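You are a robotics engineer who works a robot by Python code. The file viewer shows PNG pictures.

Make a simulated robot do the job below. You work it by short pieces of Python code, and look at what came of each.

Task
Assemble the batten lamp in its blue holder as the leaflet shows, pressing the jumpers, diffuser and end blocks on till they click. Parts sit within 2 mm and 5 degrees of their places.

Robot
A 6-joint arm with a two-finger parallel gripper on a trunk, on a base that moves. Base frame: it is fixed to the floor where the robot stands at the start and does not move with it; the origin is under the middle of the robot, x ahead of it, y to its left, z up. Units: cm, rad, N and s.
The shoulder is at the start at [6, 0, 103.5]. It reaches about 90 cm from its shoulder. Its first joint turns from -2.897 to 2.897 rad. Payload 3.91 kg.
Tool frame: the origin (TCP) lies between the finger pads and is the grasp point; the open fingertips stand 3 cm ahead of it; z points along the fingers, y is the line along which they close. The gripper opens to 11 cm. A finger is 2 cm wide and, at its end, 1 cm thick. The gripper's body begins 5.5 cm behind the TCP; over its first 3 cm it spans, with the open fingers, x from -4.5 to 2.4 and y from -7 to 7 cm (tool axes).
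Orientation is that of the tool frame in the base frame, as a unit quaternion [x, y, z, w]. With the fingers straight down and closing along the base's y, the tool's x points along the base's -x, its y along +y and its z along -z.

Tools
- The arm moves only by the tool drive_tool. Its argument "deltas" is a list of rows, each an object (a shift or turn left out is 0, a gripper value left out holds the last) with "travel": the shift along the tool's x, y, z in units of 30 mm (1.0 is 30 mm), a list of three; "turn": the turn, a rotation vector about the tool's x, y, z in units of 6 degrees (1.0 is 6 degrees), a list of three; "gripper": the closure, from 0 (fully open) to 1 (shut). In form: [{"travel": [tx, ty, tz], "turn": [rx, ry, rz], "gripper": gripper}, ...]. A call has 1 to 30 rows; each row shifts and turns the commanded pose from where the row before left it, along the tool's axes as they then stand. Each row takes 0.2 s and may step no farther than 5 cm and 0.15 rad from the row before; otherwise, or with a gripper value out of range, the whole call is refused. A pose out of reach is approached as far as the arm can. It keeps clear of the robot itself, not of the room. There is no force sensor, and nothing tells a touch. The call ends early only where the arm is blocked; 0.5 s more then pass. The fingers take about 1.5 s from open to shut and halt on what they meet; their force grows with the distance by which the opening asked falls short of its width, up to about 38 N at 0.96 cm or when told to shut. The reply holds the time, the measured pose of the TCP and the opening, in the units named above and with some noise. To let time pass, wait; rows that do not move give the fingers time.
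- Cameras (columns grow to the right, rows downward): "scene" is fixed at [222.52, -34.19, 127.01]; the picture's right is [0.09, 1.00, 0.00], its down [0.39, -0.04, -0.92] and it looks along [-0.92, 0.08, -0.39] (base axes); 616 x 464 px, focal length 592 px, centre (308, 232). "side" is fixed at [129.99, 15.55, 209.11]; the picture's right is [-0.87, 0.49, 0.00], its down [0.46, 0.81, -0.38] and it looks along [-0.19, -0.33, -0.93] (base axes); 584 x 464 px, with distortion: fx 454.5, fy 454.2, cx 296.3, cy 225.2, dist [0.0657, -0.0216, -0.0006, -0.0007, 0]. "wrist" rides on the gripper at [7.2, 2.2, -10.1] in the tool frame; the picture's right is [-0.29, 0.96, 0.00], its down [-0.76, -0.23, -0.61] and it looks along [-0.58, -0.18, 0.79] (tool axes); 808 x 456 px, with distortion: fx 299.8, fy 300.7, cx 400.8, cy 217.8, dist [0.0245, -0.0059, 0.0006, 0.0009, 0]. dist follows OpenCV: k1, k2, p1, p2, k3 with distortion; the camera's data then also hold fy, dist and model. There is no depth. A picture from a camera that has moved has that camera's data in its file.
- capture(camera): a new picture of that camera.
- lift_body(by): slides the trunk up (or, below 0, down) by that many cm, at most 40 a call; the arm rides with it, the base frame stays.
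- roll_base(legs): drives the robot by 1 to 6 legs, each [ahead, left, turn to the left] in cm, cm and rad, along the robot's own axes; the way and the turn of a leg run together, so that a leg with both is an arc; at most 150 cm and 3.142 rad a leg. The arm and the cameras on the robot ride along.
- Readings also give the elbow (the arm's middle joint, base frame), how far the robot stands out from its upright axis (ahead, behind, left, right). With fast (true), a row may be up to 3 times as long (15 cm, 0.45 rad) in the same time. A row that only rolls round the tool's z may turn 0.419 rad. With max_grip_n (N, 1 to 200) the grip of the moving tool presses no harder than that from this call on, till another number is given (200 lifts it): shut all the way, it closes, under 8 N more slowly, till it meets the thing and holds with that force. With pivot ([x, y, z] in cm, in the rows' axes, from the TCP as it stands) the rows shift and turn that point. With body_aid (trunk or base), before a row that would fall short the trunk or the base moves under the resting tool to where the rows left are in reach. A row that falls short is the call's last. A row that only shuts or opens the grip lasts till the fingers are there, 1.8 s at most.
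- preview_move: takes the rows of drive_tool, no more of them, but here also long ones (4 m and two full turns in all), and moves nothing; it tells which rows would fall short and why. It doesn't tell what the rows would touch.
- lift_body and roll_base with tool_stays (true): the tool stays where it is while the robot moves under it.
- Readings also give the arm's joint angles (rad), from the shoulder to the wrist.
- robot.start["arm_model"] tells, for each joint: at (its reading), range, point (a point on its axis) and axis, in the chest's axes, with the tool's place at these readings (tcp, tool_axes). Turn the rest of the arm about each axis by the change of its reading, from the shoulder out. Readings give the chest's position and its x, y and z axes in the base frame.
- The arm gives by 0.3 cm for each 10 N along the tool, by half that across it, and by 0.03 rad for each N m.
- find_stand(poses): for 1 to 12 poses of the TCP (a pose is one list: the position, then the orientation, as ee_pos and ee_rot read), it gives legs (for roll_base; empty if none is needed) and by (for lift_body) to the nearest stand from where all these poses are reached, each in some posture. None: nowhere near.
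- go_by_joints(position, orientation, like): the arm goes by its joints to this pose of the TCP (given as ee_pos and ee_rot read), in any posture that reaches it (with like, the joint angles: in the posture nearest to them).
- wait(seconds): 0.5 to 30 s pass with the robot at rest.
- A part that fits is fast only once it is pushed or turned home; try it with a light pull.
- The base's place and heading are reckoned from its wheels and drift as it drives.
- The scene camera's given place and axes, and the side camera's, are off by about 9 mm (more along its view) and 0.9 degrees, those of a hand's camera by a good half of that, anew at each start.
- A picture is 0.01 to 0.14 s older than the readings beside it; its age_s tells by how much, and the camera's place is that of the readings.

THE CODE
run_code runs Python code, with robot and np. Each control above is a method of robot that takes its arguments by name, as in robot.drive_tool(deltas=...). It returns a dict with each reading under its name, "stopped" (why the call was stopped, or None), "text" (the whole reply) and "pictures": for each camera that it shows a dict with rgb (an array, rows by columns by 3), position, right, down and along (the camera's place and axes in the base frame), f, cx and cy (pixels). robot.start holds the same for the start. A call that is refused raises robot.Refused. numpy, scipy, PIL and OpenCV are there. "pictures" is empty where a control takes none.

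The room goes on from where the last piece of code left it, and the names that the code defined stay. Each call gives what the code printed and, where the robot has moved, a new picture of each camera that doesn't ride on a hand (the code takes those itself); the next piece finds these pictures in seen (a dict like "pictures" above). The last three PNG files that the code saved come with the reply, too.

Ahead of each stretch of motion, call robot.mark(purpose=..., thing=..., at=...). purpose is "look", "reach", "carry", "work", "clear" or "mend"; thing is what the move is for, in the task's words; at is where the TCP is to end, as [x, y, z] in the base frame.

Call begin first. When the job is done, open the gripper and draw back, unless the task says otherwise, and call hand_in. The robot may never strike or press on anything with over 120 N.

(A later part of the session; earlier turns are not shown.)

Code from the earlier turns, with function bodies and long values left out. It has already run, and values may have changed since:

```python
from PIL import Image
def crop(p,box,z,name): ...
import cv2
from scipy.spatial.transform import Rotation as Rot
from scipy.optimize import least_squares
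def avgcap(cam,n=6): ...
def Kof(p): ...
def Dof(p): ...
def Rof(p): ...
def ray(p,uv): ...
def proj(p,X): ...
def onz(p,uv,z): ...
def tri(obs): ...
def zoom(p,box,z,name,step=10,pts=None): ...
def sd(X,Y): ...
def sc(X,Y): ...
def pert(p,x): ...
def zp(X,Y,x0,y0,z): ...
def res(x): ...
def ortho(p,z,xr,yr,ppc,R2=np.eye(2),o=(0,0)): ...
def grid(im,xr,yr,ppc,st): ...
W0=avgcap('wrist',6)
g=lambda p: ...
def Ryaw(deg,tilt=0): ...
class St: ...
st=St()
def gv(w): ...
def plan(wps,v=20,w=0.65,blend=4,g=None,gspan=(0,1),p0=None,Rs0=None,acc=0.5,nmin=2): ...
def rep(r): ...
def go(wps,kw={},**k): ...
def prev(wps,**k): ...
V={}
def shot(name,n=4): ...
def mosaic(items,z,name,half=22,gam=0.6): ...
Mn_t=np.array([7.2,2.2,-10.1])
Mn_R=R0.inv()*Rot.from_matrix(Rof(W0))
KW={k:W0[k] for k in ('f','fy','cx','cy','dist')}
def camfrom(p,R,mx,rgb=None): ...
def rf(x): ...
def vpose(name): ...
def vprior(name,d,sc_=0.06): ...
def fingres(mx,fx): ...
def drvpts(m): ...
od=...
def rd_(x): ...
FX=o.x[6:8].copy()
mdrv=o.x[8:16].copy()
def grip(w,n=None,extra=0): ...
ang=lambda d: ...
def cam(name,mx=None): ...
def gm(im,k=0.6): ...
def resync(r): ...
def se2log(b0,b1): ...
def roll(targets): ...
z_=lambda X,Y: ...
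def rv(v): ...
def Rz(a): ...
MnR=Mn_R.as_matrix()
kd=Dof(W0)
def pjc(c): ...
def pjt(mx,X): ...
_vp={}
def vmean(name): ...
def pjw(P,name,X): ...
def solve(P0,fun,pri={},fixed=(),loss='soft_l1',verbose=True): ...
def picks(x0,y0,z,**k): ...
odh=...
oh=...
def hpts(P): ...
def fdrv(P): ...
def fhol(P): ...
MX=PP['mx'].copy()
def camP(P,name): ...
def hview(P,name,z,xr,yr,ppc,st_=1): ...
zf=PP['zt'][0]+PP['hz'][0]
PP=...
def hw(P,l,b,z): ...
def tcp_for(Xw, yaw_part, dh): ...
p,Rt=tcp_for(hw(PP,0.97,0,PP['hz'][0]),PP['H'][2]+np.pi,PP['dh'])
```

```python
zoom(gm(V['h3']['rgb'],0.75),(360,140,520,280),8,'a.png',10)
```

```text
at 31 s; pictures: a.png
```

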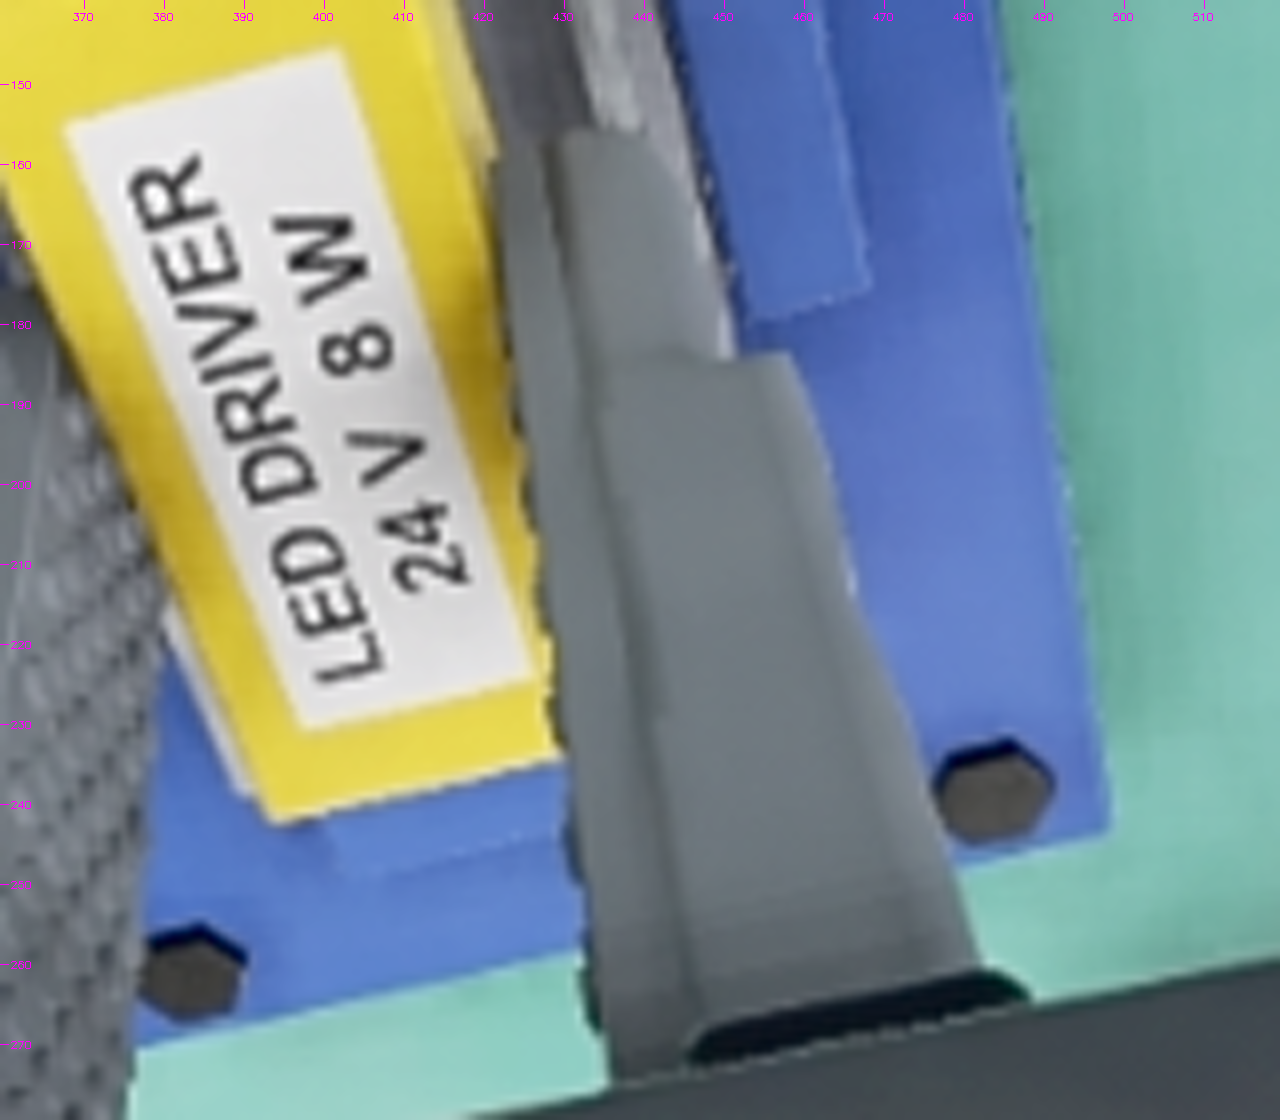

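```python
from scipy.ndimage import map_coordinates, gaussian_filter1d
def findedge(img,uvs,nrm,rad=2.5,feat=None,sign=0,thr=6):
    a=img.astype(float) if feat is None else feat(img.astype(float))[...,None]
    ss=np.arange(-rad-1,rad+1.01,0.25); out=[]
    for uv,n in zip(uvs,nrm):
        t=np.array([-n[1],n[0]]); pts=uv+ss[:,None,None]*n+np.arange(-2,2.1,1)[None,:,None]*t
        if pts[...,0].min()<1 or pts[...,1].min()<1 or pts[...,0].max()>806 or pts[...,1].max()>454: continue
        pr=np.stack([map_coordinates(a[...,c],[pts[...,1],pts[...,0]],order=1).mean(1) for c in range(a.shape[2])],1)
        gr=gaussian_filter1d(pr,2.5,axis=0,order=1,mode='nearest')*4
        m=np.linalg.norm(gr,axis=1) if sign==0 else sign*gr[:,0]
        i=np.argmax(m[4:-4])+4
        if i<=4 or i>=len(m)-5 or m[i]<thr: continue
        dd=(m[i-1]-m[i+1])/(2*(m[i-1]-2*m[i]+m[i+1])); out.append(uv+n*(ss[i]+dd*0.25))
    return np.array(out).reshape(-1,2)
def edgepts(img,pj,A,B,n=10,mask=None,**k):
    t=np.linspace(0,1,n)[:,None]; X=np.array(A)*(1-t)+np.array(B)*t
    uv=pj(X); d=pj(X+(np.array(B)-A)*1e-3)-uv; d/=np.linalg.norm(d,axis=1,keepdims=True); nr=np.c_[-d[:,1],d[:,0]]
    if mask is not None:
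        ok=np.array([0<=u<808 and 0<=v<456 and mask[int(v),int(u)] for u,v in uv]); uv=uv[ok];nr=nr[ok]
    return findedge(img,uv,nr,**k)
def undist(uv): return cv2.undistortPoints(np.array(uv,float).reshape(-1,1,2),Kof(W0),kd).reshape(-1,2)
def toCam(P,name,X):
    p,R=vmean(name); d=P['v_'+name]; mx=P['mx']
    return ((np.atleast_2d(X)-p-d[:3])@(rv(d[3:])@R)-Mn_t-mx[:3])@(rv(mx[3:6])@MnR)
def lineres(c,n):
    l=np.cross(c[0],c[1]); return (n@l[:2]+l[2])/np.hypot(l[0],l[1])*300
def handmask(extra=[]):
    m=np.ones((456,808),np.uint8)
    cv2.fillPoly(m,[np.array([(100,456),(130,405),(180,320),(620,234),(700,315),(760,380),(808,440),(808,456)])],0)
    for e in extra: cv2.fillPoly(m,[np.array(e)],0)
    return m>0
mdr=handmask([[(333,90),(400,62),(425,150),(450,150),(470,185),(495,262),(295,300),(328,208),(345,175),(352,168)]])
oh['h3']={**picks(290,0,6.5,oB=(686,428),oA=(379,532),g1=(975,775),g2=(1088,742),gm2=(273,990),pin3=(362,24)),**picks(360,140,8,g3=(872,292),g4=(755,322),scr=(995,797),scrm=(190,978),pc=(1115,832))}
oh['h1'].update(picks(300,0,7,gm1=(360,451),gm2=(304,499)))
_hp=hpts
def hpts(P):
    d=_hp(P); o=P['hoff'][0]
    for a,b in(('gm1','g1'),('gm2','g2'),('scrm','scr')): d[a]=(d[b][0],2*o-d[b][1],d[b][2])
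    return d
def hlines(P):
    zf,zp_=P['hz'][:2]; cw=P['cc'][1]; o=P['hoff'][0]; pw=P['pc'][1]; oL,oW,ow=P['out']
    return dict(cF=((-9,cw,zf),(6,cw,zf)),cB=((-9,-cw,zf),(6,-cw,zf)),pF=((-9,pw,zp_),(9.5,pw,zp_)),pB=((-9,2*o-pw,zp_),(9.5,2*o-pw,zp_)),pE=((P['pc'][0],-4.5,zp_),(P['pc'][0],4.5,zp_)))
def H2W(P,X): return np.atleast_2d(X)@Rz(P['H'][2]).T+[P['H'][0],P['H'][1],P['zt'][0]]
PP['hoff']=np.array([0.]); PP['v_h3']=np.zeros(6)
prih=dict(hz=(np.array([1.7,1.2,1.8,1.4,2.5]),np.array([.25,.25,.3,.3,.4])),hoff=(0,0.05))
PP=solve(PP,lambda P:fdrv(P)+fhol(P)+[P['dh'][3:5]/0.003],pri=prih,verbose=False)
el={}
for v in oh:
    for k,(A,B) in hlines(PP).items():
        e=edgepts(V[v]['rgb'],lambda X:pjw(PP,v,H2W(PP,X)),A,B,n=24,mask=mdr,rad=2.5,feat=(lambda a:a[...,0]) if k[0]=='c' else (lambda a:a[...,1]))
        if len(e)>2: el[v,k]=e
eln={k:undist(e) for k,e in el.items()}
def fel(P):
    L=hlines(P); return [lineres(toCam(P,v,H2W(P,L[k])),n)/0.6 for (v,k),n in eln.items()]
PP=solve(PP,lambda P:fdrv(P)+fhol(P)+fel(P)+[P['dh'][3:5]/0.003],pri=prih)
for k,r_ in zip(eln,fel(PP)): print(k,len(r_),(r_.mean()*.6).round(2),(r_.std()*.6).round(2))
def inH(P,name,Xt):
    p,R=vmean(name); d=P['v_'+name]; Xw=np.atleast_2d(Xt)@(rv(d[3:])@R).T+p+d[:3]
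    return (Xw-[P['H'][0],P['H'][1],P['zt'][0]])@Rz(P['H'][2])
Xd=np.array([[2.2,0,0],[0,0,0],[-2.2,0,0]])@rv(PP['dh'][3:]).T@np.diag([1.,-1,-1])+PP['dh'][:3]
print(inH(PP,'h3',Xd),np.degrees(PP['H'][2]))
```

```text
cost 92.5 n 464 par 107
mx [ 0.488 -0.012 -0.131 -8.248 -9.31  -5.53 ] +- [0.051 0.044 0.067 2.312 2.419 1.707]
fx [0.96  0.077] +- [0.009 0.022]
md [6.182 2.567 1.99  1.809 1.056 4.261 4.625 1.623] +- [0.029 0.013 0.037 0.014 0.036 0.022 0.022 0.011]
zt [79.887] +- [0.105]
d1 [68.536 -6.251  4.313] +- [0.064 0.06  0.003]
d2 [ 67.329 -15.176   4.362] +- [0.044 0.046 0.002]
dh [ 0.003 -0.019  4.113  0.     0.004  0.   ] +- [0.051 0.019 0.096 0.003 0.004 0.003]
H [129.88  -24.049  -0.551] +- [0.051 0.055 0.002]
out [7.676 2.482 0.208] +- [0.046 0.025 0.014]
hz [1.818 1.139 1.837 1.422 2.316] +- [0.128 0.111 0.113 0.125 0.176]
lug [-0.632  3.312  2.756  3.681] +- [0.023 0.035 0.021 0.024]
cc [6.771 2.595] +- [0.054 0.017]
scr [9.216 3.93 ] +- [0.079 0.031]
pc [10.271  5.015] +- [0.059 0.028]
pins [ 3.188 -1.196 -6.775] +- [0.041 0.029 0.041]
ten [5.539 6.337 1.13 ] +- [0.043 0.064 0.024]
rb [4.621 2.127] +- [0.04  0.033]
v_w1 [-0.006  0.007 -0.008  0.     0.    -0.   ] +- [0.044 0.042 0.045 0.001 0.001 0.001]
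v_w2 [ 0.006 -0.007 -0.014  0.    -0.     0.   ] +- [0.044 0.042 0.04  0.002 0.002 0.002]
v_w4 [ 0.022 -0.042  0.044 -0.     0.    -0.   ] +- [0.033 0.037 0.039 0.002 0.002 0.001]
v_w5 [-0.016  0.026 -0.041  0.     0.     0.   ] +- [0.032 0.036 0.038 0.002 0.002 0.001]
v_w3 [-0.006  0.012  0.021  0.    -0.    -0.   ] +- [0.035 0.04  0.045 0.002 0.002 0.001]
v_h1 [ 0.027 -0.019  0.     0.    -0.001 -0.   ] +- [0.042 0.038 0.045 0.001 0.002 0.001]
v_h2 [ 0.004  0.003 -0.021 -0.    -0.001  0.002] +- [0.035 0.034 0.037 0.001 0.001 0.001]
hoff [0.015] +- [0.013]
v_h3 [-0.032  0.017  0.02  -0.     0.    -0.001] +- [0.037 0.035 0.04  0.001 0.001 0.001]
('h1', 'cF') 13 -0.11 0.16
('h1', 'cB') 9 -0.16 0.11
('h1', 'pF') 13 0.18 1.04
('h1', 'pB') 9 0.2 0.06
('h1', 'pE') 15 0.14 0.13
('h2', 'cF') 15 0.03 0.11
('h2', 'cB') 7 -0.02 0.06
('h2', 'pF') 20 0.0 0.45
('h2', 'pB') 13 0.04 0.12
('h3', 'cF') 11 -0.01 0.12
('h3', 'cB') 10 -0.04 0.05
('h3', 'pF') 19 0.08 0.45
('h3', 'pB') 13 -0.07 0.1
[[-1.33  -0.002  3.573]
 [ 0.87  -0.019  3.58 ]
 [ 3.07  -0.037  3.586]] -31.601442355814775
at 31 s; pictures: none, as the robot has not moved
```

```python
def hmove(dl,db,dz): return Rz(PP['H'][2])@[dl,db,dz]
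Rt=Rot.from_euler('z',0.007)*st.R; p0=st.p.copy()
r=go([(p0+hmove(.1,.02,-.5),Rt),(p0+hmove(.1,.02,-1.35),Rt)],v=2.5,blend=0.3,acc=0.3)
shot('h4')
def shift(a,b,box):
    x0,y0,x1,y1=box; A=cv2.cvtColor(V[a]['rgb'],cv2.COLOR_RGB2GRAY).astype('f4'); B=cv2.cvtColor(V[b]['rgb'],cv2.COLOR_RGB2GRAY).astype('f4')
    m=cv2.matchTemplate(B[max(y0-12,0):y1+12,x0-12:x1+12],A[y0:y1,x0:x1],cv2.TM_CCOEFF_NORMED); j,i=np.unravel_index(m.argmax(),m.shape)
    f=lambda a,b,c:(a-c)/(2*(a-2*b+c))
    try: return np.array([i-12+f(*m[j,i-1:i+2]),j-min(12,y0)+f(*m[j-1:j+2,i])]).round(2),round(float(m.max()),3)
    except Exception: return (i-12,j-12),m.max()
print(shift('h3','h4',(358,88,385,112)),shift('h3','h4',(375,155,405,190)),shift('h3','h4',(395,200,420,228)))
zoom(V['h4'],(290,0,520,290),4,'a.png',10)
```

```text
t 31.8 ee [130.67, -24.67, 86.23] err [-0.069 -0.125  0.024] rerr(mrad) [ 2.5  1.4 -6.1] gap 2.53 stopped None q [-0.077, 0.733, 0.0, 2.105, -0.009, 0.305, -1.482]
(array([-0.02, -0.15]), 0.982) (array([-0.01,  0.  ]), 1.0) (array([-0.,  0.]), 0.999)
at 32 s; pictures: scene, side, h4.png, a.png
```

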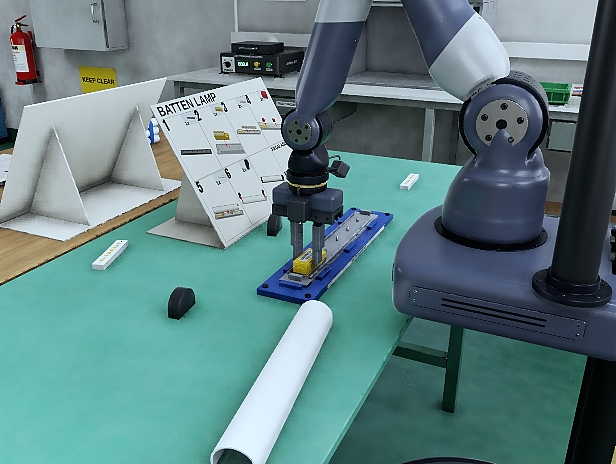

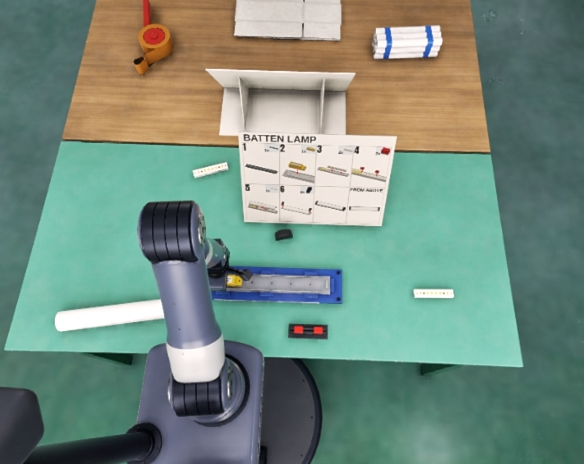

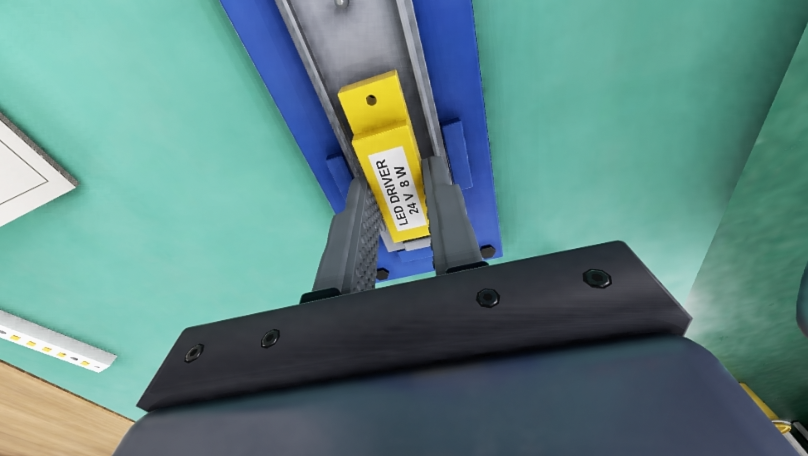

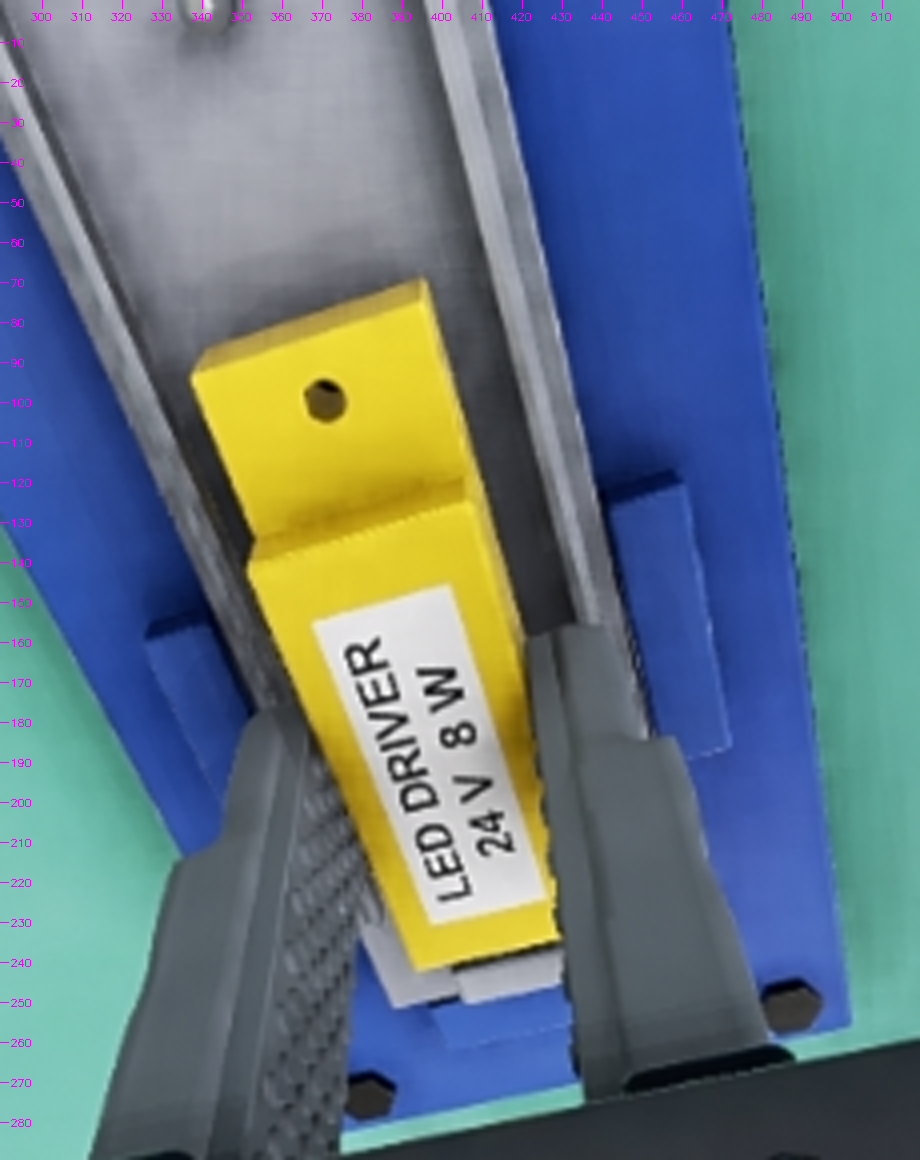

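```python
r=go([(p0+hmove(.1,.02,-1.92),Rt)],v=2,acc=0.2)
shot('h5')
print(shift('h3','h5',(358,88,385,112)),shift('h3','h5',(375,155,405,190)),shift('h3','h5',(395,200,420,228)))
def hlines(P):
    zf,zp_,zg=P['hz'][:3]; cw=P['cc'][1]; o=P['hoff'][0]; pw=P['pc'][1]; oL,oW,ow=P['out']; ga,gb,gc,gd=P['lug']
    return dict(cF=((-9,cw,zf),(6,cw,zf)),cB=((-9,-cw,zf),(6,-cw,zf)),pF=((-9,pw,zp_),(9.5,pw,zp_)),pB=((-9,2*o-pw,zp_),(9.5,2*o-pw,zp_)),pE=((P['pc'][0],-4.5,zp_),(P['pc'][0],4.5,zp_)),
      gF=((ga,gc+.15,zg),(ga,gd-.15,zg)),gB=((ga,2*o-gc-.15,zg),(ga,2*o-gd+.15,zg)))
featof={'c':(lambda a:a[...,0]),'p':(lambda a:a[...,1]),'g':(lambda a:a[...,2])}
def locate(P,v,mask,keys=None,it=2,verbose=True):
    P=dict(P); P.setdefault('v_'+v,np.zeros(6)); L=hlines(P)
    for i in range(it):
        E={}
        for k,(A,B) in L.items():
            if keys and k not in keys: continue
            e=edgepts(V[v]['rgb'],lambda X:pjw(P,v,H2W(P,X)),A,B,n=(5 if k[0]=='g' else 24),mask=mask,rad=3.5 if i==0 else 1.75,feat=featof[k[0]])
            if len(e)>1: E[k]=e
        En={k:undist(e) for k,e in E.items()}
        f=lambda Q:[lineres(toCam(Q,v,H2W(Q,L[k])),n)/0.4 for k,n in En.items()]
        P=solve(P,f,pri={'v_'+v:(0,np.array([.15,.15,.15,.002,.002,.004]))},fixed=[k for k in P if k!='v_'+v],verbose=False)
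    if verbose: print(v,{k:(len(r_),round(r_.mean()*.4,2),round(r_.std()*.4,2)) for k,r_ in zip(En,f(P))})
    return P,E
for v in('h3','h4','h5'):
    Q,E=locate(PP,v,mdr); print(inH(Q,v,Xd).tolist(), V[v]['cmd'][0][2]-PP['zt'][0]-4.113)
```

```text
t 32.7 ee [130.75, -24.61, 85.84] err [ 0.011 -0.065  0.204] rerr(mrad) [ 0.5  1.9 -8.1] gap 2.53 stopped None q [-0.077, 0.747, 0.0, 2.105, -0.005, 0.288, -1.485]
(array([ 0.05, -0.14]), 0.987) (array([-0.01, -0.  ]), 1.0) (array([-0.  ,  0.01]), 0.999)
h3 {'cF': (11, np.float64(0.02), np.float64(0.12)), 'cB': (9, np.float64(0.03), np.float64(0.06)), 'pF': (19, np.float64(0.02), np.float64(0.42)), 'pB': (13, np.float64(-0.03), np.float64(0.11)), 'gF': (5, np.float64(-0.14), np.float64(0.07)), 'gB': (5, np.float64(-0.16), np.float64(0.14))}
[[-1.3015839404207898, -0.0051752565174783835, 3.5805023730878247], [0.8983347789847109, -0.022050511276215955, 3.589037816023122], [3.0982534983901897, -0.03892576603497154, 3.5975732589584197]] 3.555977923789796
h4 {'cF': (10, np.float64(-0.1), np.float64(0.13)), 'cB': (12, np.float64(0.02), np.float64(0.1)), 'pF': (19, np.float64(0.06), np.float64(0.39)), 'pB': (13, np.float64(-0.0), np.float64(0.13)), 'gF': (5, np.float64(-0.13), np.float64(0.15)), 'gB': (5, np.float64(-0.13), np.float64(0.1))}
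[[-1.164689490707227, -0.019177311127576136, 2.212610124183655], [1.0352916037470723, -0.016532897189412293, 2.22133887659254], [3.2352726982013698, -0.013888483251245533, 2.230067629001425]] 2.205977923789802
h5 {'cF': (10, np.float64(-0.06), np.float64(0.11)), 'cB': (12, np.float64(0.03), np.float64(0.13)), 'pF': (19, np.float64(0.09), np.float64(0.44)), 'pB': (13, np.float64(-0.02), np.float64(0.1)), 'gF': (5, np.float64(-0.12), np.float64(0.09)), 'gB': (5, np.float64(-0.13), np.float64(0.12))}
[[-1.1418742193853533, -0.005625172879042959, 1.8093822137856534], [1.0581020029886061, -0.0018660905811715557, 1.8188948521913346], [3.2580782253625657, 0.0018929917166998485, 1.8284074905970158]] 1.6359779237897945
at 33 s; pictures: scene, side, h5.png
```

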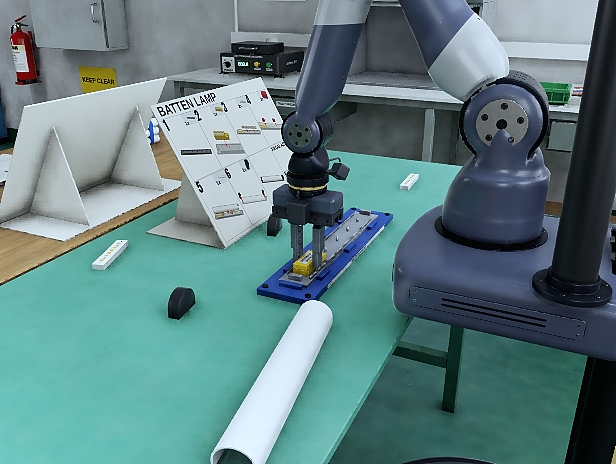

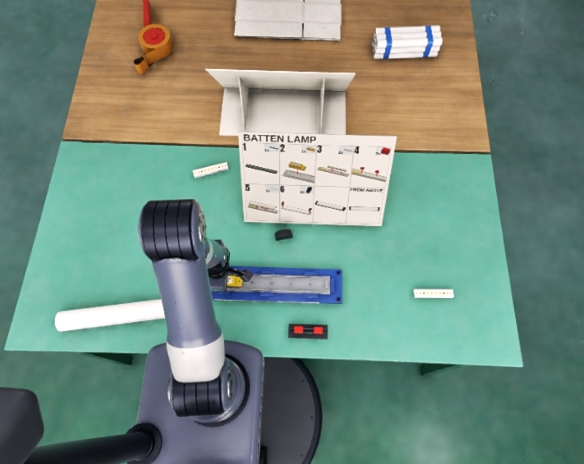

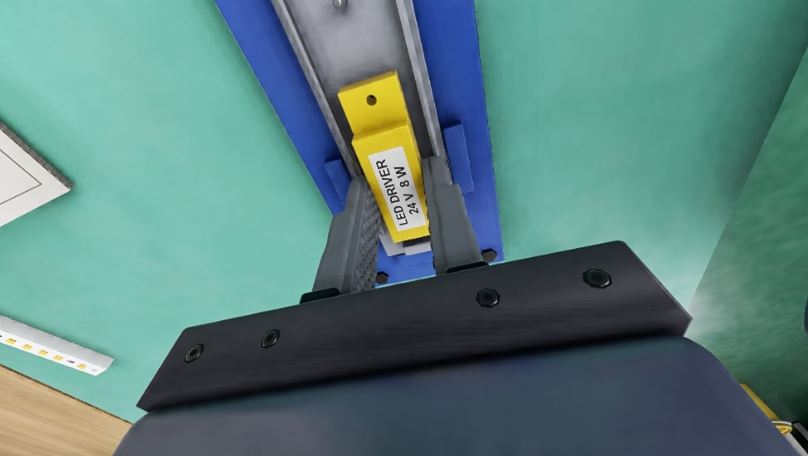

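```python
robot.mark(purpose='clear',thing='driver',at=(st.p+[0,0,4]).tolist())
r=grip(4.2)
shot('h6')
yH=np.degrees(PP['H'][2])
ledA0=hw(PP,-11.2-47.6,1.1,0); print(ledA0)
robot.mark(purpose='reach',thing='LED board',at=(ledA0+[0,0,3.6]).tolist())
r=go([(st.p+[0,0,5.5],None),(hw(PP,-22,0,15),Ryaw(yH))],v=18,blend=3)
shot('k1')
```

```text
t 33.3 ee [130.79, -24.53, 85.66] err [0.051 0.015 0.024] rerr(mrad) [ 0.5  1.9 -8.1] gap 4.24 stopped None q [-0.077, 0.75, 0.0, 2.107, -0.007, 0.283, -1.484]
[80.375  7.7   79.887]
t 36.4 ee [111.16, -12.48, 94.87] err [ 0.018  0.041 -0.017] rerr(mrad) [ 0.5  1.9 -3.4] gap 4.24 stopped None q [0.62, 0.55, 0.0, 1.899, -0.002, 0.689, -2.187]
at 36 s; pictures: scene, side, h6.png, k1.png
```

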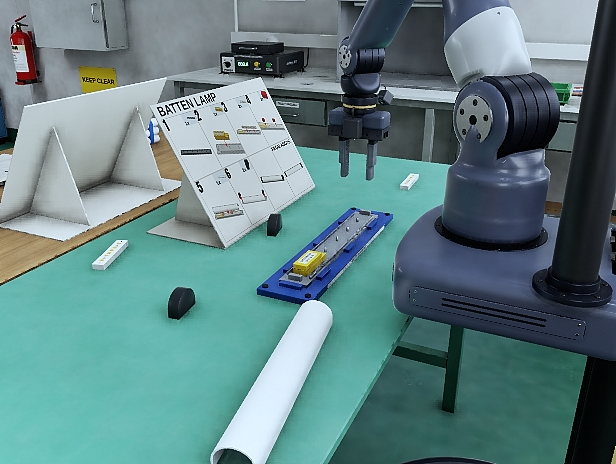

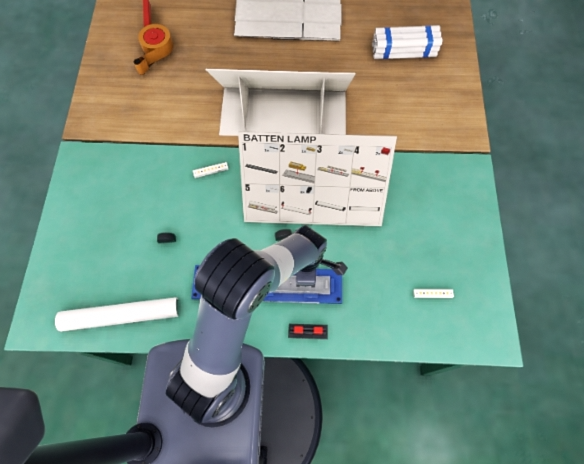

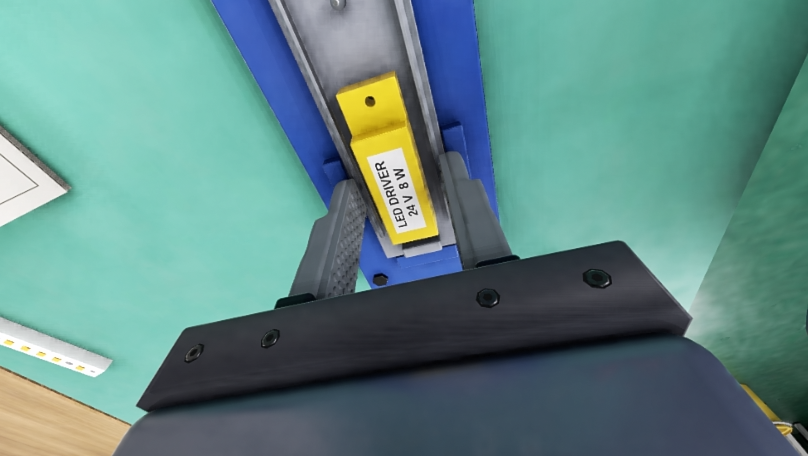

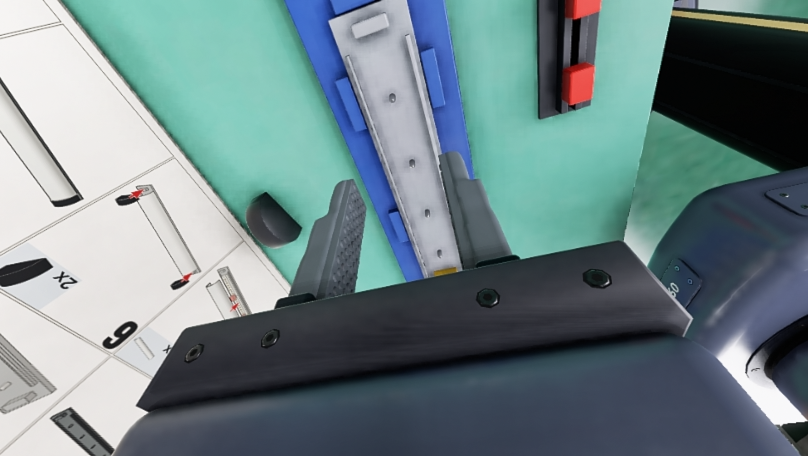

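```python
K=shot('k1',8)
zoom(K,(310,0,480,150),8,'a.png',10)
zoom(K,(370,140,480,290),8,'b.png',10)
im1=zoom(gm(K['rgb'],0.7),(520,0,620,130),6,'tmp.jpg',10); im2=zoom(K,(0,160,200,290),6,'tmp.jpg',10)
Image.fromarray(np.hstack([im1,im2])).save('c.png')
```

```text
at 36 s; pictures: a.png, b.png, c.png
```

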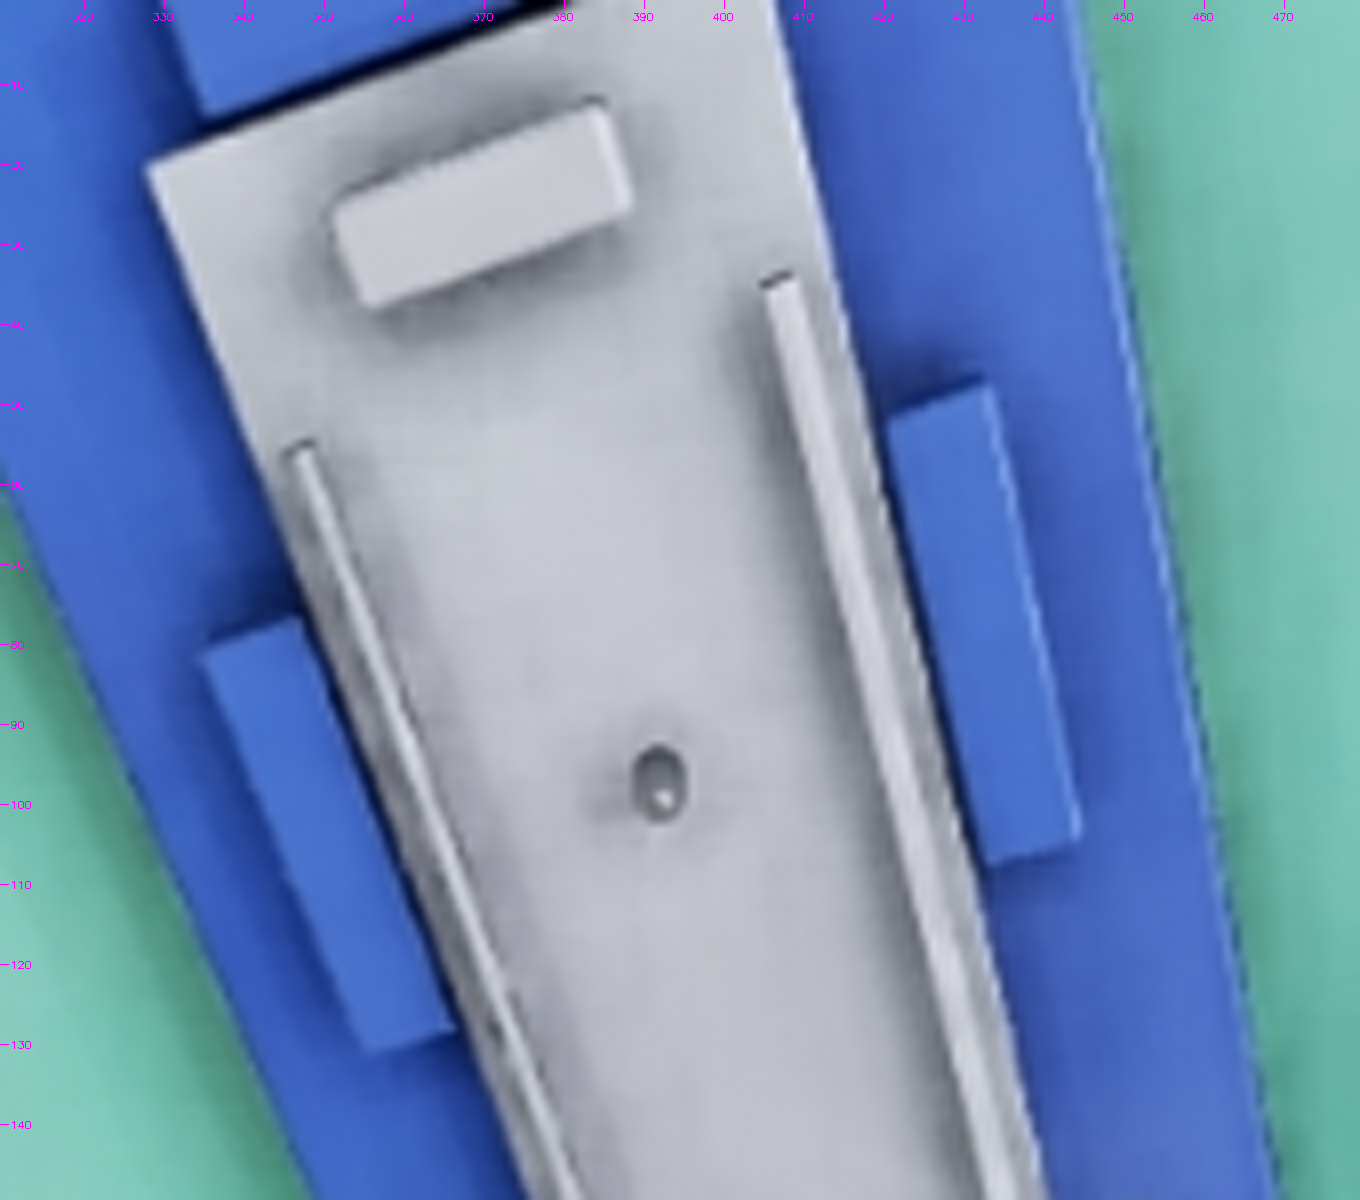

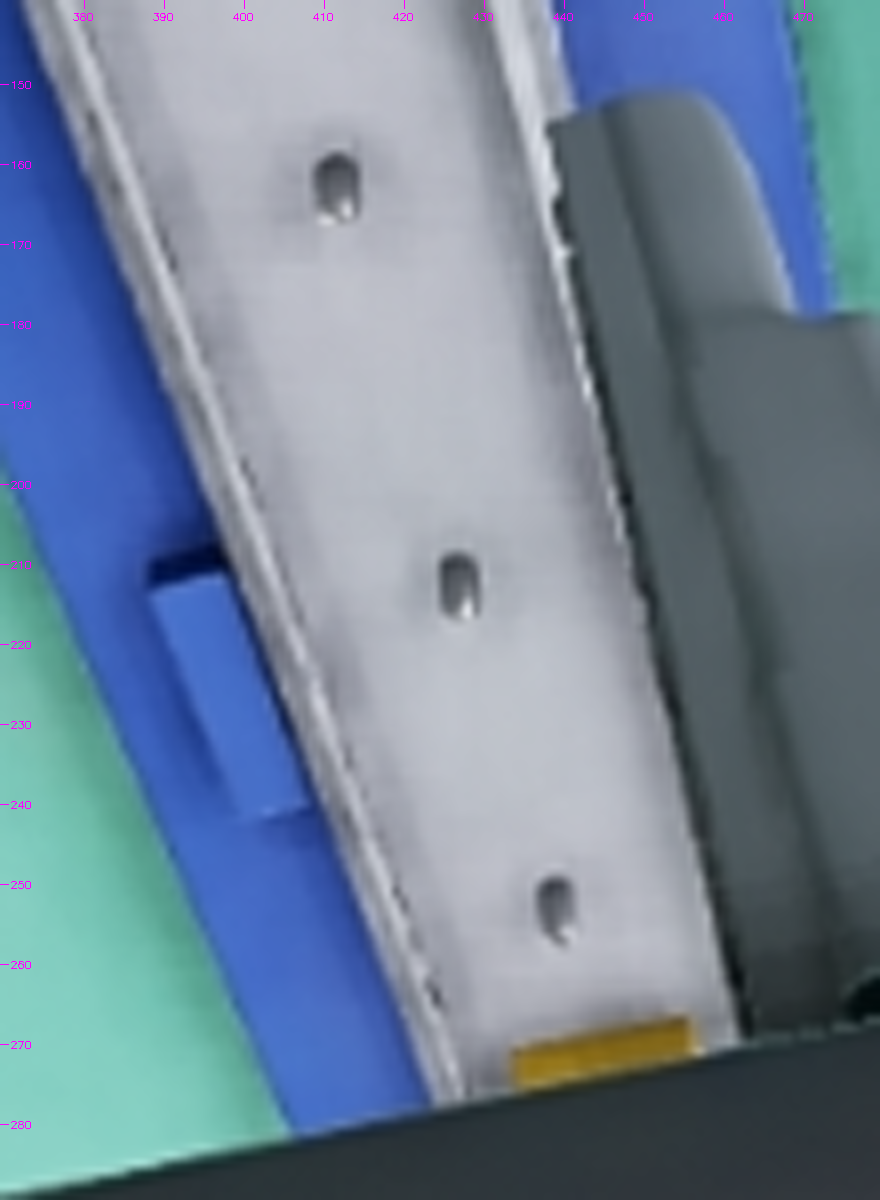

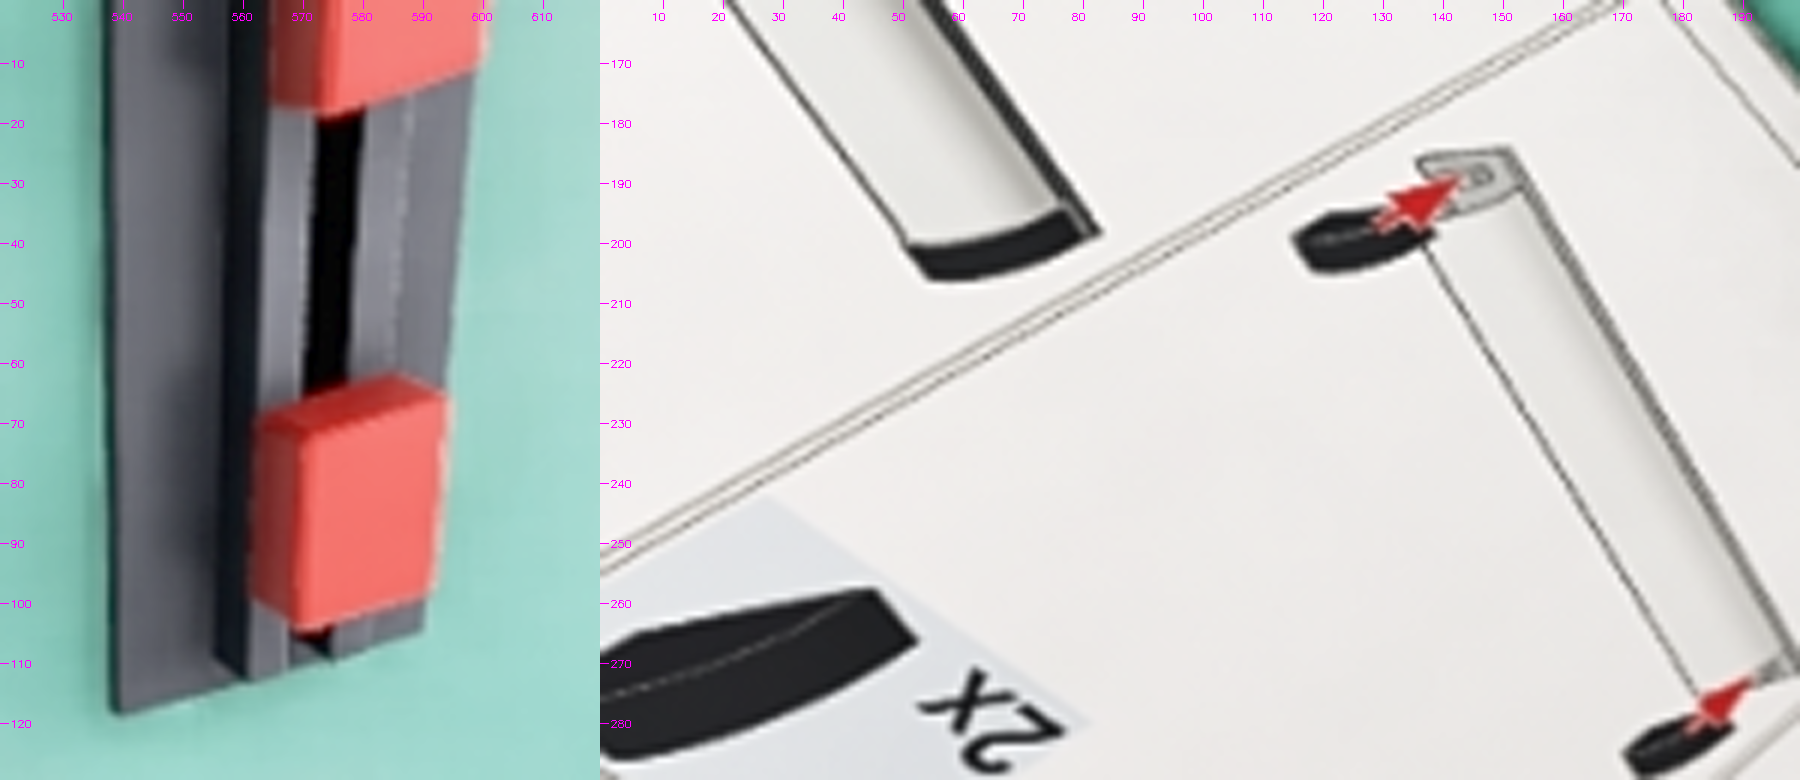

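```python
oh['k1']={**picks(310,0,8,Rccm=(146,168),Rt1m=(364,311),Rt1=(634,211),Rt2=(603,104),Rt2m=(331,208),Rg4=(888,419),Rg3=(991,385),Rg2=(1081,838),Rg1=(984,866),
   Rgm3=(196,655),Rgm4=(300,615),Rgm1=(456,1030),Rgm2=(364,1054),b6=(659,773),Rrb=(779,285),Rrbm=(300,454)),
   **picks(370,140,8,b5=(336,173),b4=(459,569),b3=(554,891),tip5=(341,227),tip4=(462,623),tip3=(563,947),Mm2=(149,591),Mm1=(224,571),Mm3=(241,821),Mm4=(311,805))}
def hpts(P):
    d=_hp(P); o=P['hoff'][0]; lc,lh=P['lc']; zf=P['hz'][0]; ga,gb,gc,gd=P['lug']; zg=P['hz'][2]
    for a,b in(('gm1','g1'),('gm2','g2'),('gm3','g3'),('gm4','g4'),('scrm','scr'),('pcm','pc')): d[a]=(d[b][0],2*o-d[b][1],d[b][2])
    d['rb']=(*P['rb'],zf+P['rh'][0])
    for b in('cc','t1','t2','t0','rb'): d[b+'m']=(d[b][0],-d[b][1],d[b][2])
    for b in list(d):
        c=lh if b[0] in 'gsp' else lc
        d['R'+b]=(2*c-d[b][0],d[b][1],d[b][2])
    h=(gb-ga)/2
    d.update(Mm1=(lh-h,2*o-gc,zg),Mm2=(lh-h,2*o-gd,zg),Mm3=(lh+h,2*o-gd,zg),Mm4=(lh+h,2*o-gc,zg),M1=(lh-h,gc,zg),M2=(lh-h,gd,zg),M3=(lh+h,gd,zg),M4=(lh+h,gc,zg))
    p3=P['pins'][2]; sp,pit,ph=P['pin2']
    for i,l in zip((3,4,5,6),(p3,p3-sp,p3-pit,p3-pit-sp)): d['b%d'%i]=(l,0,zf); d['tip%d'%i]=(l,0,zf+ph)
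    return d
def hlines(P):
    zf,zp_,zg=P['hz'][:3]; cw=P['cc'][1]; o=P['hoff'][0]; pw=P['pc'][1]; ga,gb,gc,gd=P['lug']; lc,lh=P['lc']; h=(gb-ga)/2
    L=dict(cF=((2*lc-6.3,cw,zf),(6.3,cw,zf)),cB=((2*lc-6.3,-cw,zf),(6.3,-cw,zf)),pF=((2*lh-9.5,pw,zp_),(9.5,pw,zp_)),pB=((2*lh-9.5,2*o-pw,zp_),(9.5,2*o-pw,zp_)),pE=((P['pc'][0],-4.5,zp_),(P['pc'][0],4.5,zp_)))
    for n,l in(('L',ga),('M',lh-h),('R',2*lh-gb)):
        L['gF'+n]=((l,gc+.15,zg),(l,gd-.15,zg)); L['gB'+n]=((l,2*o-gc-.15,zg),(l,2*o-gd+.15,zg))
    return L
PP.update(lc=np.array([-11.2,-11.2]),rh=np.array([.5]),pin2=np.array([5.6,11.05,1.0]),v_k1=np.zeros(6))
prih['rh']=(0.5,0.15)
allf=lambda P:fdrv(P)+fhol(P)+fel(P)+[P['dh'][3:5]/0.003,(P['lc'][0]-P['lc'][1])/0.05]
PP=solve(PP,allf,pri=prih,verbose=False)
mopen=handmask([[(335,175),(368,205),(355,300),(270,310),(300,220)],[(434,148),(470,146),(490,180),(522,262),(458,275)]])
for k,(A,B) in hlines(PP).items():
    if k[0]=='g': continue
    e=edgepts(V['k1']['rgb'],lambda X:pjw(PP,'k1',H2W(PP,X)),A,B,n=50,mask=mopen,rad=2,feat=featof[k[0]])
    if len(e)>2: el['k1',k]=e
eln={k:undist(e) for k,e in el.items()}
PP=solve(PP,allf,pri=prih)
print(np.degrees(PP['H'][2]))
pts=hpts(PP); print({k:(pjw(PP,'k1',H2W(PP,pts[k]))[0]-uv).round(1).tolist() for k,uv in oh['k1'].items()})
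```

```text
cost 111.9 n 613 par 119
mx [ 0.481 -0.025 -0.132 -8.73  -8.802 -6.217] +- [0.048 0.039 0.066 2.088 2.098 1.466]
fx [0.96  0.075] +- [0.009 0.022]
md [6.179 2.567 1.992 1.809 1.058 4.26  4.623 1.623] +- [0.028 0.013 0.036 0.014 0.035 0.022 0.022 0.011]
zt [79.883] +- [0.102]
d1 [68.527 -6.249  4.314] +- [0.062 0.058 0.003]
d2 [ 67.332 -15.176   4.362] +- [0.043 0.046 0.002]
dh [ 0.002 -0.02   4.117  0.     0.004  0.001] +- [0.05  0.018 0.095 0.003 0.004 0.003]
H [129.874 -24.053  -0.551] +- [0.048 0.049 0.002]
out [7.68  2.481 0.209] +- [0.036 0.021 0.014]
hz [1.83  1.098 1.821 1.391 2.591] +- [0.094 0.099 0.094 0.118 0.122]
lug [-0.626  3.314  2.743  3.681] +- [0.018 0.026 0.013 0.015]
cc [6.825 2.591] +- [0.04  0.009]
scr [9.237 3.93 ] +- [0.074 0.025]
pc [10.296  5.022] +- [0.049 0.018]
pins [ 3.19  -1.194 -6.775] +- [0.039 0.029 0.027]
ten [5.486 6.215 1.146] +- [0.032 0.036 0.011]
rb [4.633 2.122] +- [0.031 0.017]
v_w1 [-0.001  0.004 -0.005  0.     0.    -0.   ] +- [0.043 0.041 0.045 0.001 0.001 0.001]
v_w2 [ 0.001 -0.004 -0.014  0.    -0.     0.   ] +- [0.043 0.041 0.04  0.002 0.002 0.002]
v_w4 [ 0.025 -0.041  0.044 -0.     0.    -0.   ] +- [0.033 0.036 0.039 0.002 0.002 0.001]
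v_w5 [-0.014  0.026 -0.04   0.     0.     0.   ] +- [0.032 0.036 0.037 0.002 0.002 0.001]
v_w3 [-0.01   0.011  0.019  0.    -0.    -0.   ] +- [0.034 0.04  0.045 0.002 0.002 0.002]
v_h1 [ 0.022 -0.031  0.009 -0.    -0.001 -0.   ] +- [0.04  0.038 0.041 0.001 0.002 0.001]
v_h2 [-0.001 -0.005 -0.016 -0.    -0.     0.001] +- [0.033 0.031 0.034 0.001 0.001 0.001]
hoff [0.008] +- [0.008]
v_h3 [-0.038  0.012  0.018 -0.     0.001 -0.001] +- [0.036 0.033 0.034 0.001 0.001 0.001]
lc [-11.143 -11.176] +- [0.033 0.033]
rh [0.386] +- [0.085]
pin2 [ 5.606 11.082  1.098] +- [0.03  0.037 0.048]
v_k1 [ 0.014  0.023 -0.014  0.    -0.     0.001] +- [0.046 0.043 0.035 0.001 0.001 0.001]
-31.574353011648153
{'Rccm': [-0.1, 0.2], 'Rt1m': [-0.0, -0.2], 'Rt1': [-0.1, 0.2], 'Rt2': [0.1, 0.1], 'Rt2m': [-0.3, -0.3], 'Rg4': [-0.1, 0.0], 'Rg3': [0.3, -0.3], 'Rg2': [0.3, 0.0], 'Rg1': [0.4, 0.2], 'Rgm3': [0.7, -0.6], 'Rgm4': [-0.3, 0.4], 'Rgm1': [-0.4, -0.1], 'Rgm2': [0.2, 0.2], 'b6': [0.2, -0.0], 'Rrb': [0.0, 0.1], 'Rrbm': [-0.1, -0.0], 'b5': [0.2, 0.2], 'b4': [-0.2, -0.1], 'b3': [0.1, -0.2], 'tip5': [0.1, -0.4], 'tip4': [0.3, 0.1], 'tip3': [0.2, 0.2], 'Mm2': [0.1, -0.1], 'Mm1': [-0.1, 0.1], 'Mm3': [0.2, -0.1], 'Mm4': [0.0, -0.1]}
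at 36 s; pictures: none, as the robot has not moved
```

```python
MX=PP['mx'].copy()
o2=picks(0,260,6,Rpcm=(768,172),Rscrm=(733,235),Rccm=(641,315),Rgm3=(403,304),Rgm2=(190,326),b6=(458,437),tip6=(412,479),b5=(181,468),tip5=(128,514))
pts=hpts(PP)
def f2(P):
    X=np.array([pts[k] for k in o2])@Rz(P['H0'][2]).T+[P['H0'][0],P['H0'][1],PP['zt'][0]+P['H0'][3]]
    return [(pjw(PP,'w2',X)-list(o2.values()))/0.5,[P['H0'][3]/0.1]]
H0=solve(dict(H0=[129.5,-24.4,np.radians(-30.6),0]),f2)['H0']; print(f2(dict(H0=H0))[0]*.5)
def pj2(X): return pjw(PP,'w2',np.atleast_2d(X)@Rz(H0[2]).T+[H0[0],H0[1],PP['zt'][0]+H0[3]])
import matplotlib; matplotlib.use('Agg'); import matplotlib.pyplot as plt
gr=V['w2']['rgb'].astype(float).mean(2); zs=np.arange(0.6,3,0.02); fig,ax=plt.subplots(1,3,figsize=(15,4))
for a,(b,ls) in zip(ax,[(-2.6,np.arange(-28,-26.3,.2)),(-2.26,np.arange(-25,-21,.3)),(1.98,np.arange(-25,-21,.3))]):
    pr=np.mean([map_coordinates(gr,pj2(np.c_[np.full(len(zs),l),np.full(len(zs),b),zs]).T[::-1],order=3) for l in ls],0); a.plot(zs,pr); a.grid(); a.set_title(str(b))
plt.savefig('a.png')
```

```text
cost 17.1 n 19 par 4
H0 [129.953 -24.309  -0.539  -0.218] +- [0.237 0.1   0.004 0.115]
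[[-0.609 -0.462]
 [ 0.969 -0.463]
 [-0.08   0.433]
 [ 0.309 -0.417]
 [ 0.667  0.058]
 [ 0.251 -0.231]
 [-0.886  2.263]
 [ 0.067 -0.213]
 [-0.933  1.602]]
Traceback (most recent call last):
  File "code40", line 10, in <module>
    import matplotlib; matplotlib.use('Agg'); import matplotlib.pyplot as plt
    ^^^^^^^^^^^^^^^^^
ModuleNotFoundError: No module named 'matplotlib'
at 36 s; pictures: none, as the robot has not moved
```

```python
gr=V['w2']['rgb'].astype(float).mean(2); zs=np.arange(0.8,3,0.05)
for b,ls in [(-2.6,np.arange(-28,-26.6,.2)),(-2.26,np.arange(-25,-21,.3)),(1.98,np.arange(-25,-21,.3))]:
    pr=np.mean([map_coordinates(gr,pj2(np.c_[np.full(len(zs),l),np.full(len(zs),b),zs]).T[::-1],order=3) for l in ls],0); print(b,' '.join('%.2f:%d'%q for q in zip(zs,pr)))
```

```text
-2.6 0.80:116 0.85:112 0.90:108 0.95:106 1.00:105 1.05:106 1.10:104 1.15:96 1.20:79 1.25:59 1.30:43 1.35:35 1.40:31 1.45:32 1.50:32 1.55:30 1.60:31 1.65:38 1.70:57 1.75:87 1.80:123 1.85:157 1.90:182 1.95:194 2.00:188 2.05:167 2.10:136 2.15:111 2.20:93 2.25:84 2.30:82 2.35:88 2.40:103 2.45:120 2.50:131 2.55:141 2.60:150 2.65:163 2.70:184 2.75:204 2.80:217 2.85:219 2.90:215 2.95:214
-2.26 0.80:143 0.85:143 0.90:145 0.95:148 1.00:150 1.05:153 1.10:157 1.15:159 1.20:162 1.25:164 1.30:166 1.35:168 1.40:168 1.45:167 1.50:170 1.55:180 1.60:191 1.65:194 1.70:183 1.75:154 1.80:114 1.85:74 1.90:44 1.95:28 2.00:27 2.05:42 2.10:68 2.15:97 2.20:121 2.25:136 2.30:146 2.35:158 2.40:179 2.45:202 2.50:218 2.55:225 2.60:225 2.65:222 2.70:221 2.75:222 2.80:222 2.85:222 2.90:222 2.95:222
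1.98 0.80:207 0.85:210 0.90:212 0.95:214 1.00:214 1.05:213 1.10:211 1.15:210 1.20:208 1.25:206 1.30:204 1.35:200 1.40:196 1.45:192 1.50:189 1.55:187 1.60:186 1.65:188 1.70:186 1.75:175 1.80:149 1.85:112 1.90:74 1.95:45 2.00:29 2.05:23 2.10:23 2.15:26 2.20:34 2.25:53 2.30:86 2.35:131 2.40:176 2.45:205 2.50:211 2.55:203 2.60:195 2.65:192 2.70:193 2.75:194 2.80:194 2.85:195 2.90:195 2.95:194
at 36 s; pictures: none, as the robot has not moved
```

```python
PP['rh']=np.array([0.5]); prih['rh']=(0.5,0.02)
ZT=PP['zt'][0]
wps=[((ledA0[0]+6,ledA0[1]-3.6,ZT+13),Ryaw(-30)),((ledA0[0],ledA0[1],ZT+8),Ryaw(-29.7))]
prev(wps)
r=go(wps,v=20,blend=4)
shot('a1')
zoom(V['a1'],(310,10,480,250),5,'a.png',10)
```

```text
13 every row is in reach
t 40.2 ee [80.64, 7.78, 87.89] err [0.265 0.08  0.007] rerr(mrad) [-3.4  3.  -5.5] gap 4.24 stopped None q [1.122, 1.271, 0.0, 0.698, 0.005, 1.173, -2.719]
at 40 s; pictures: scene, side, a1.png, a.png
```

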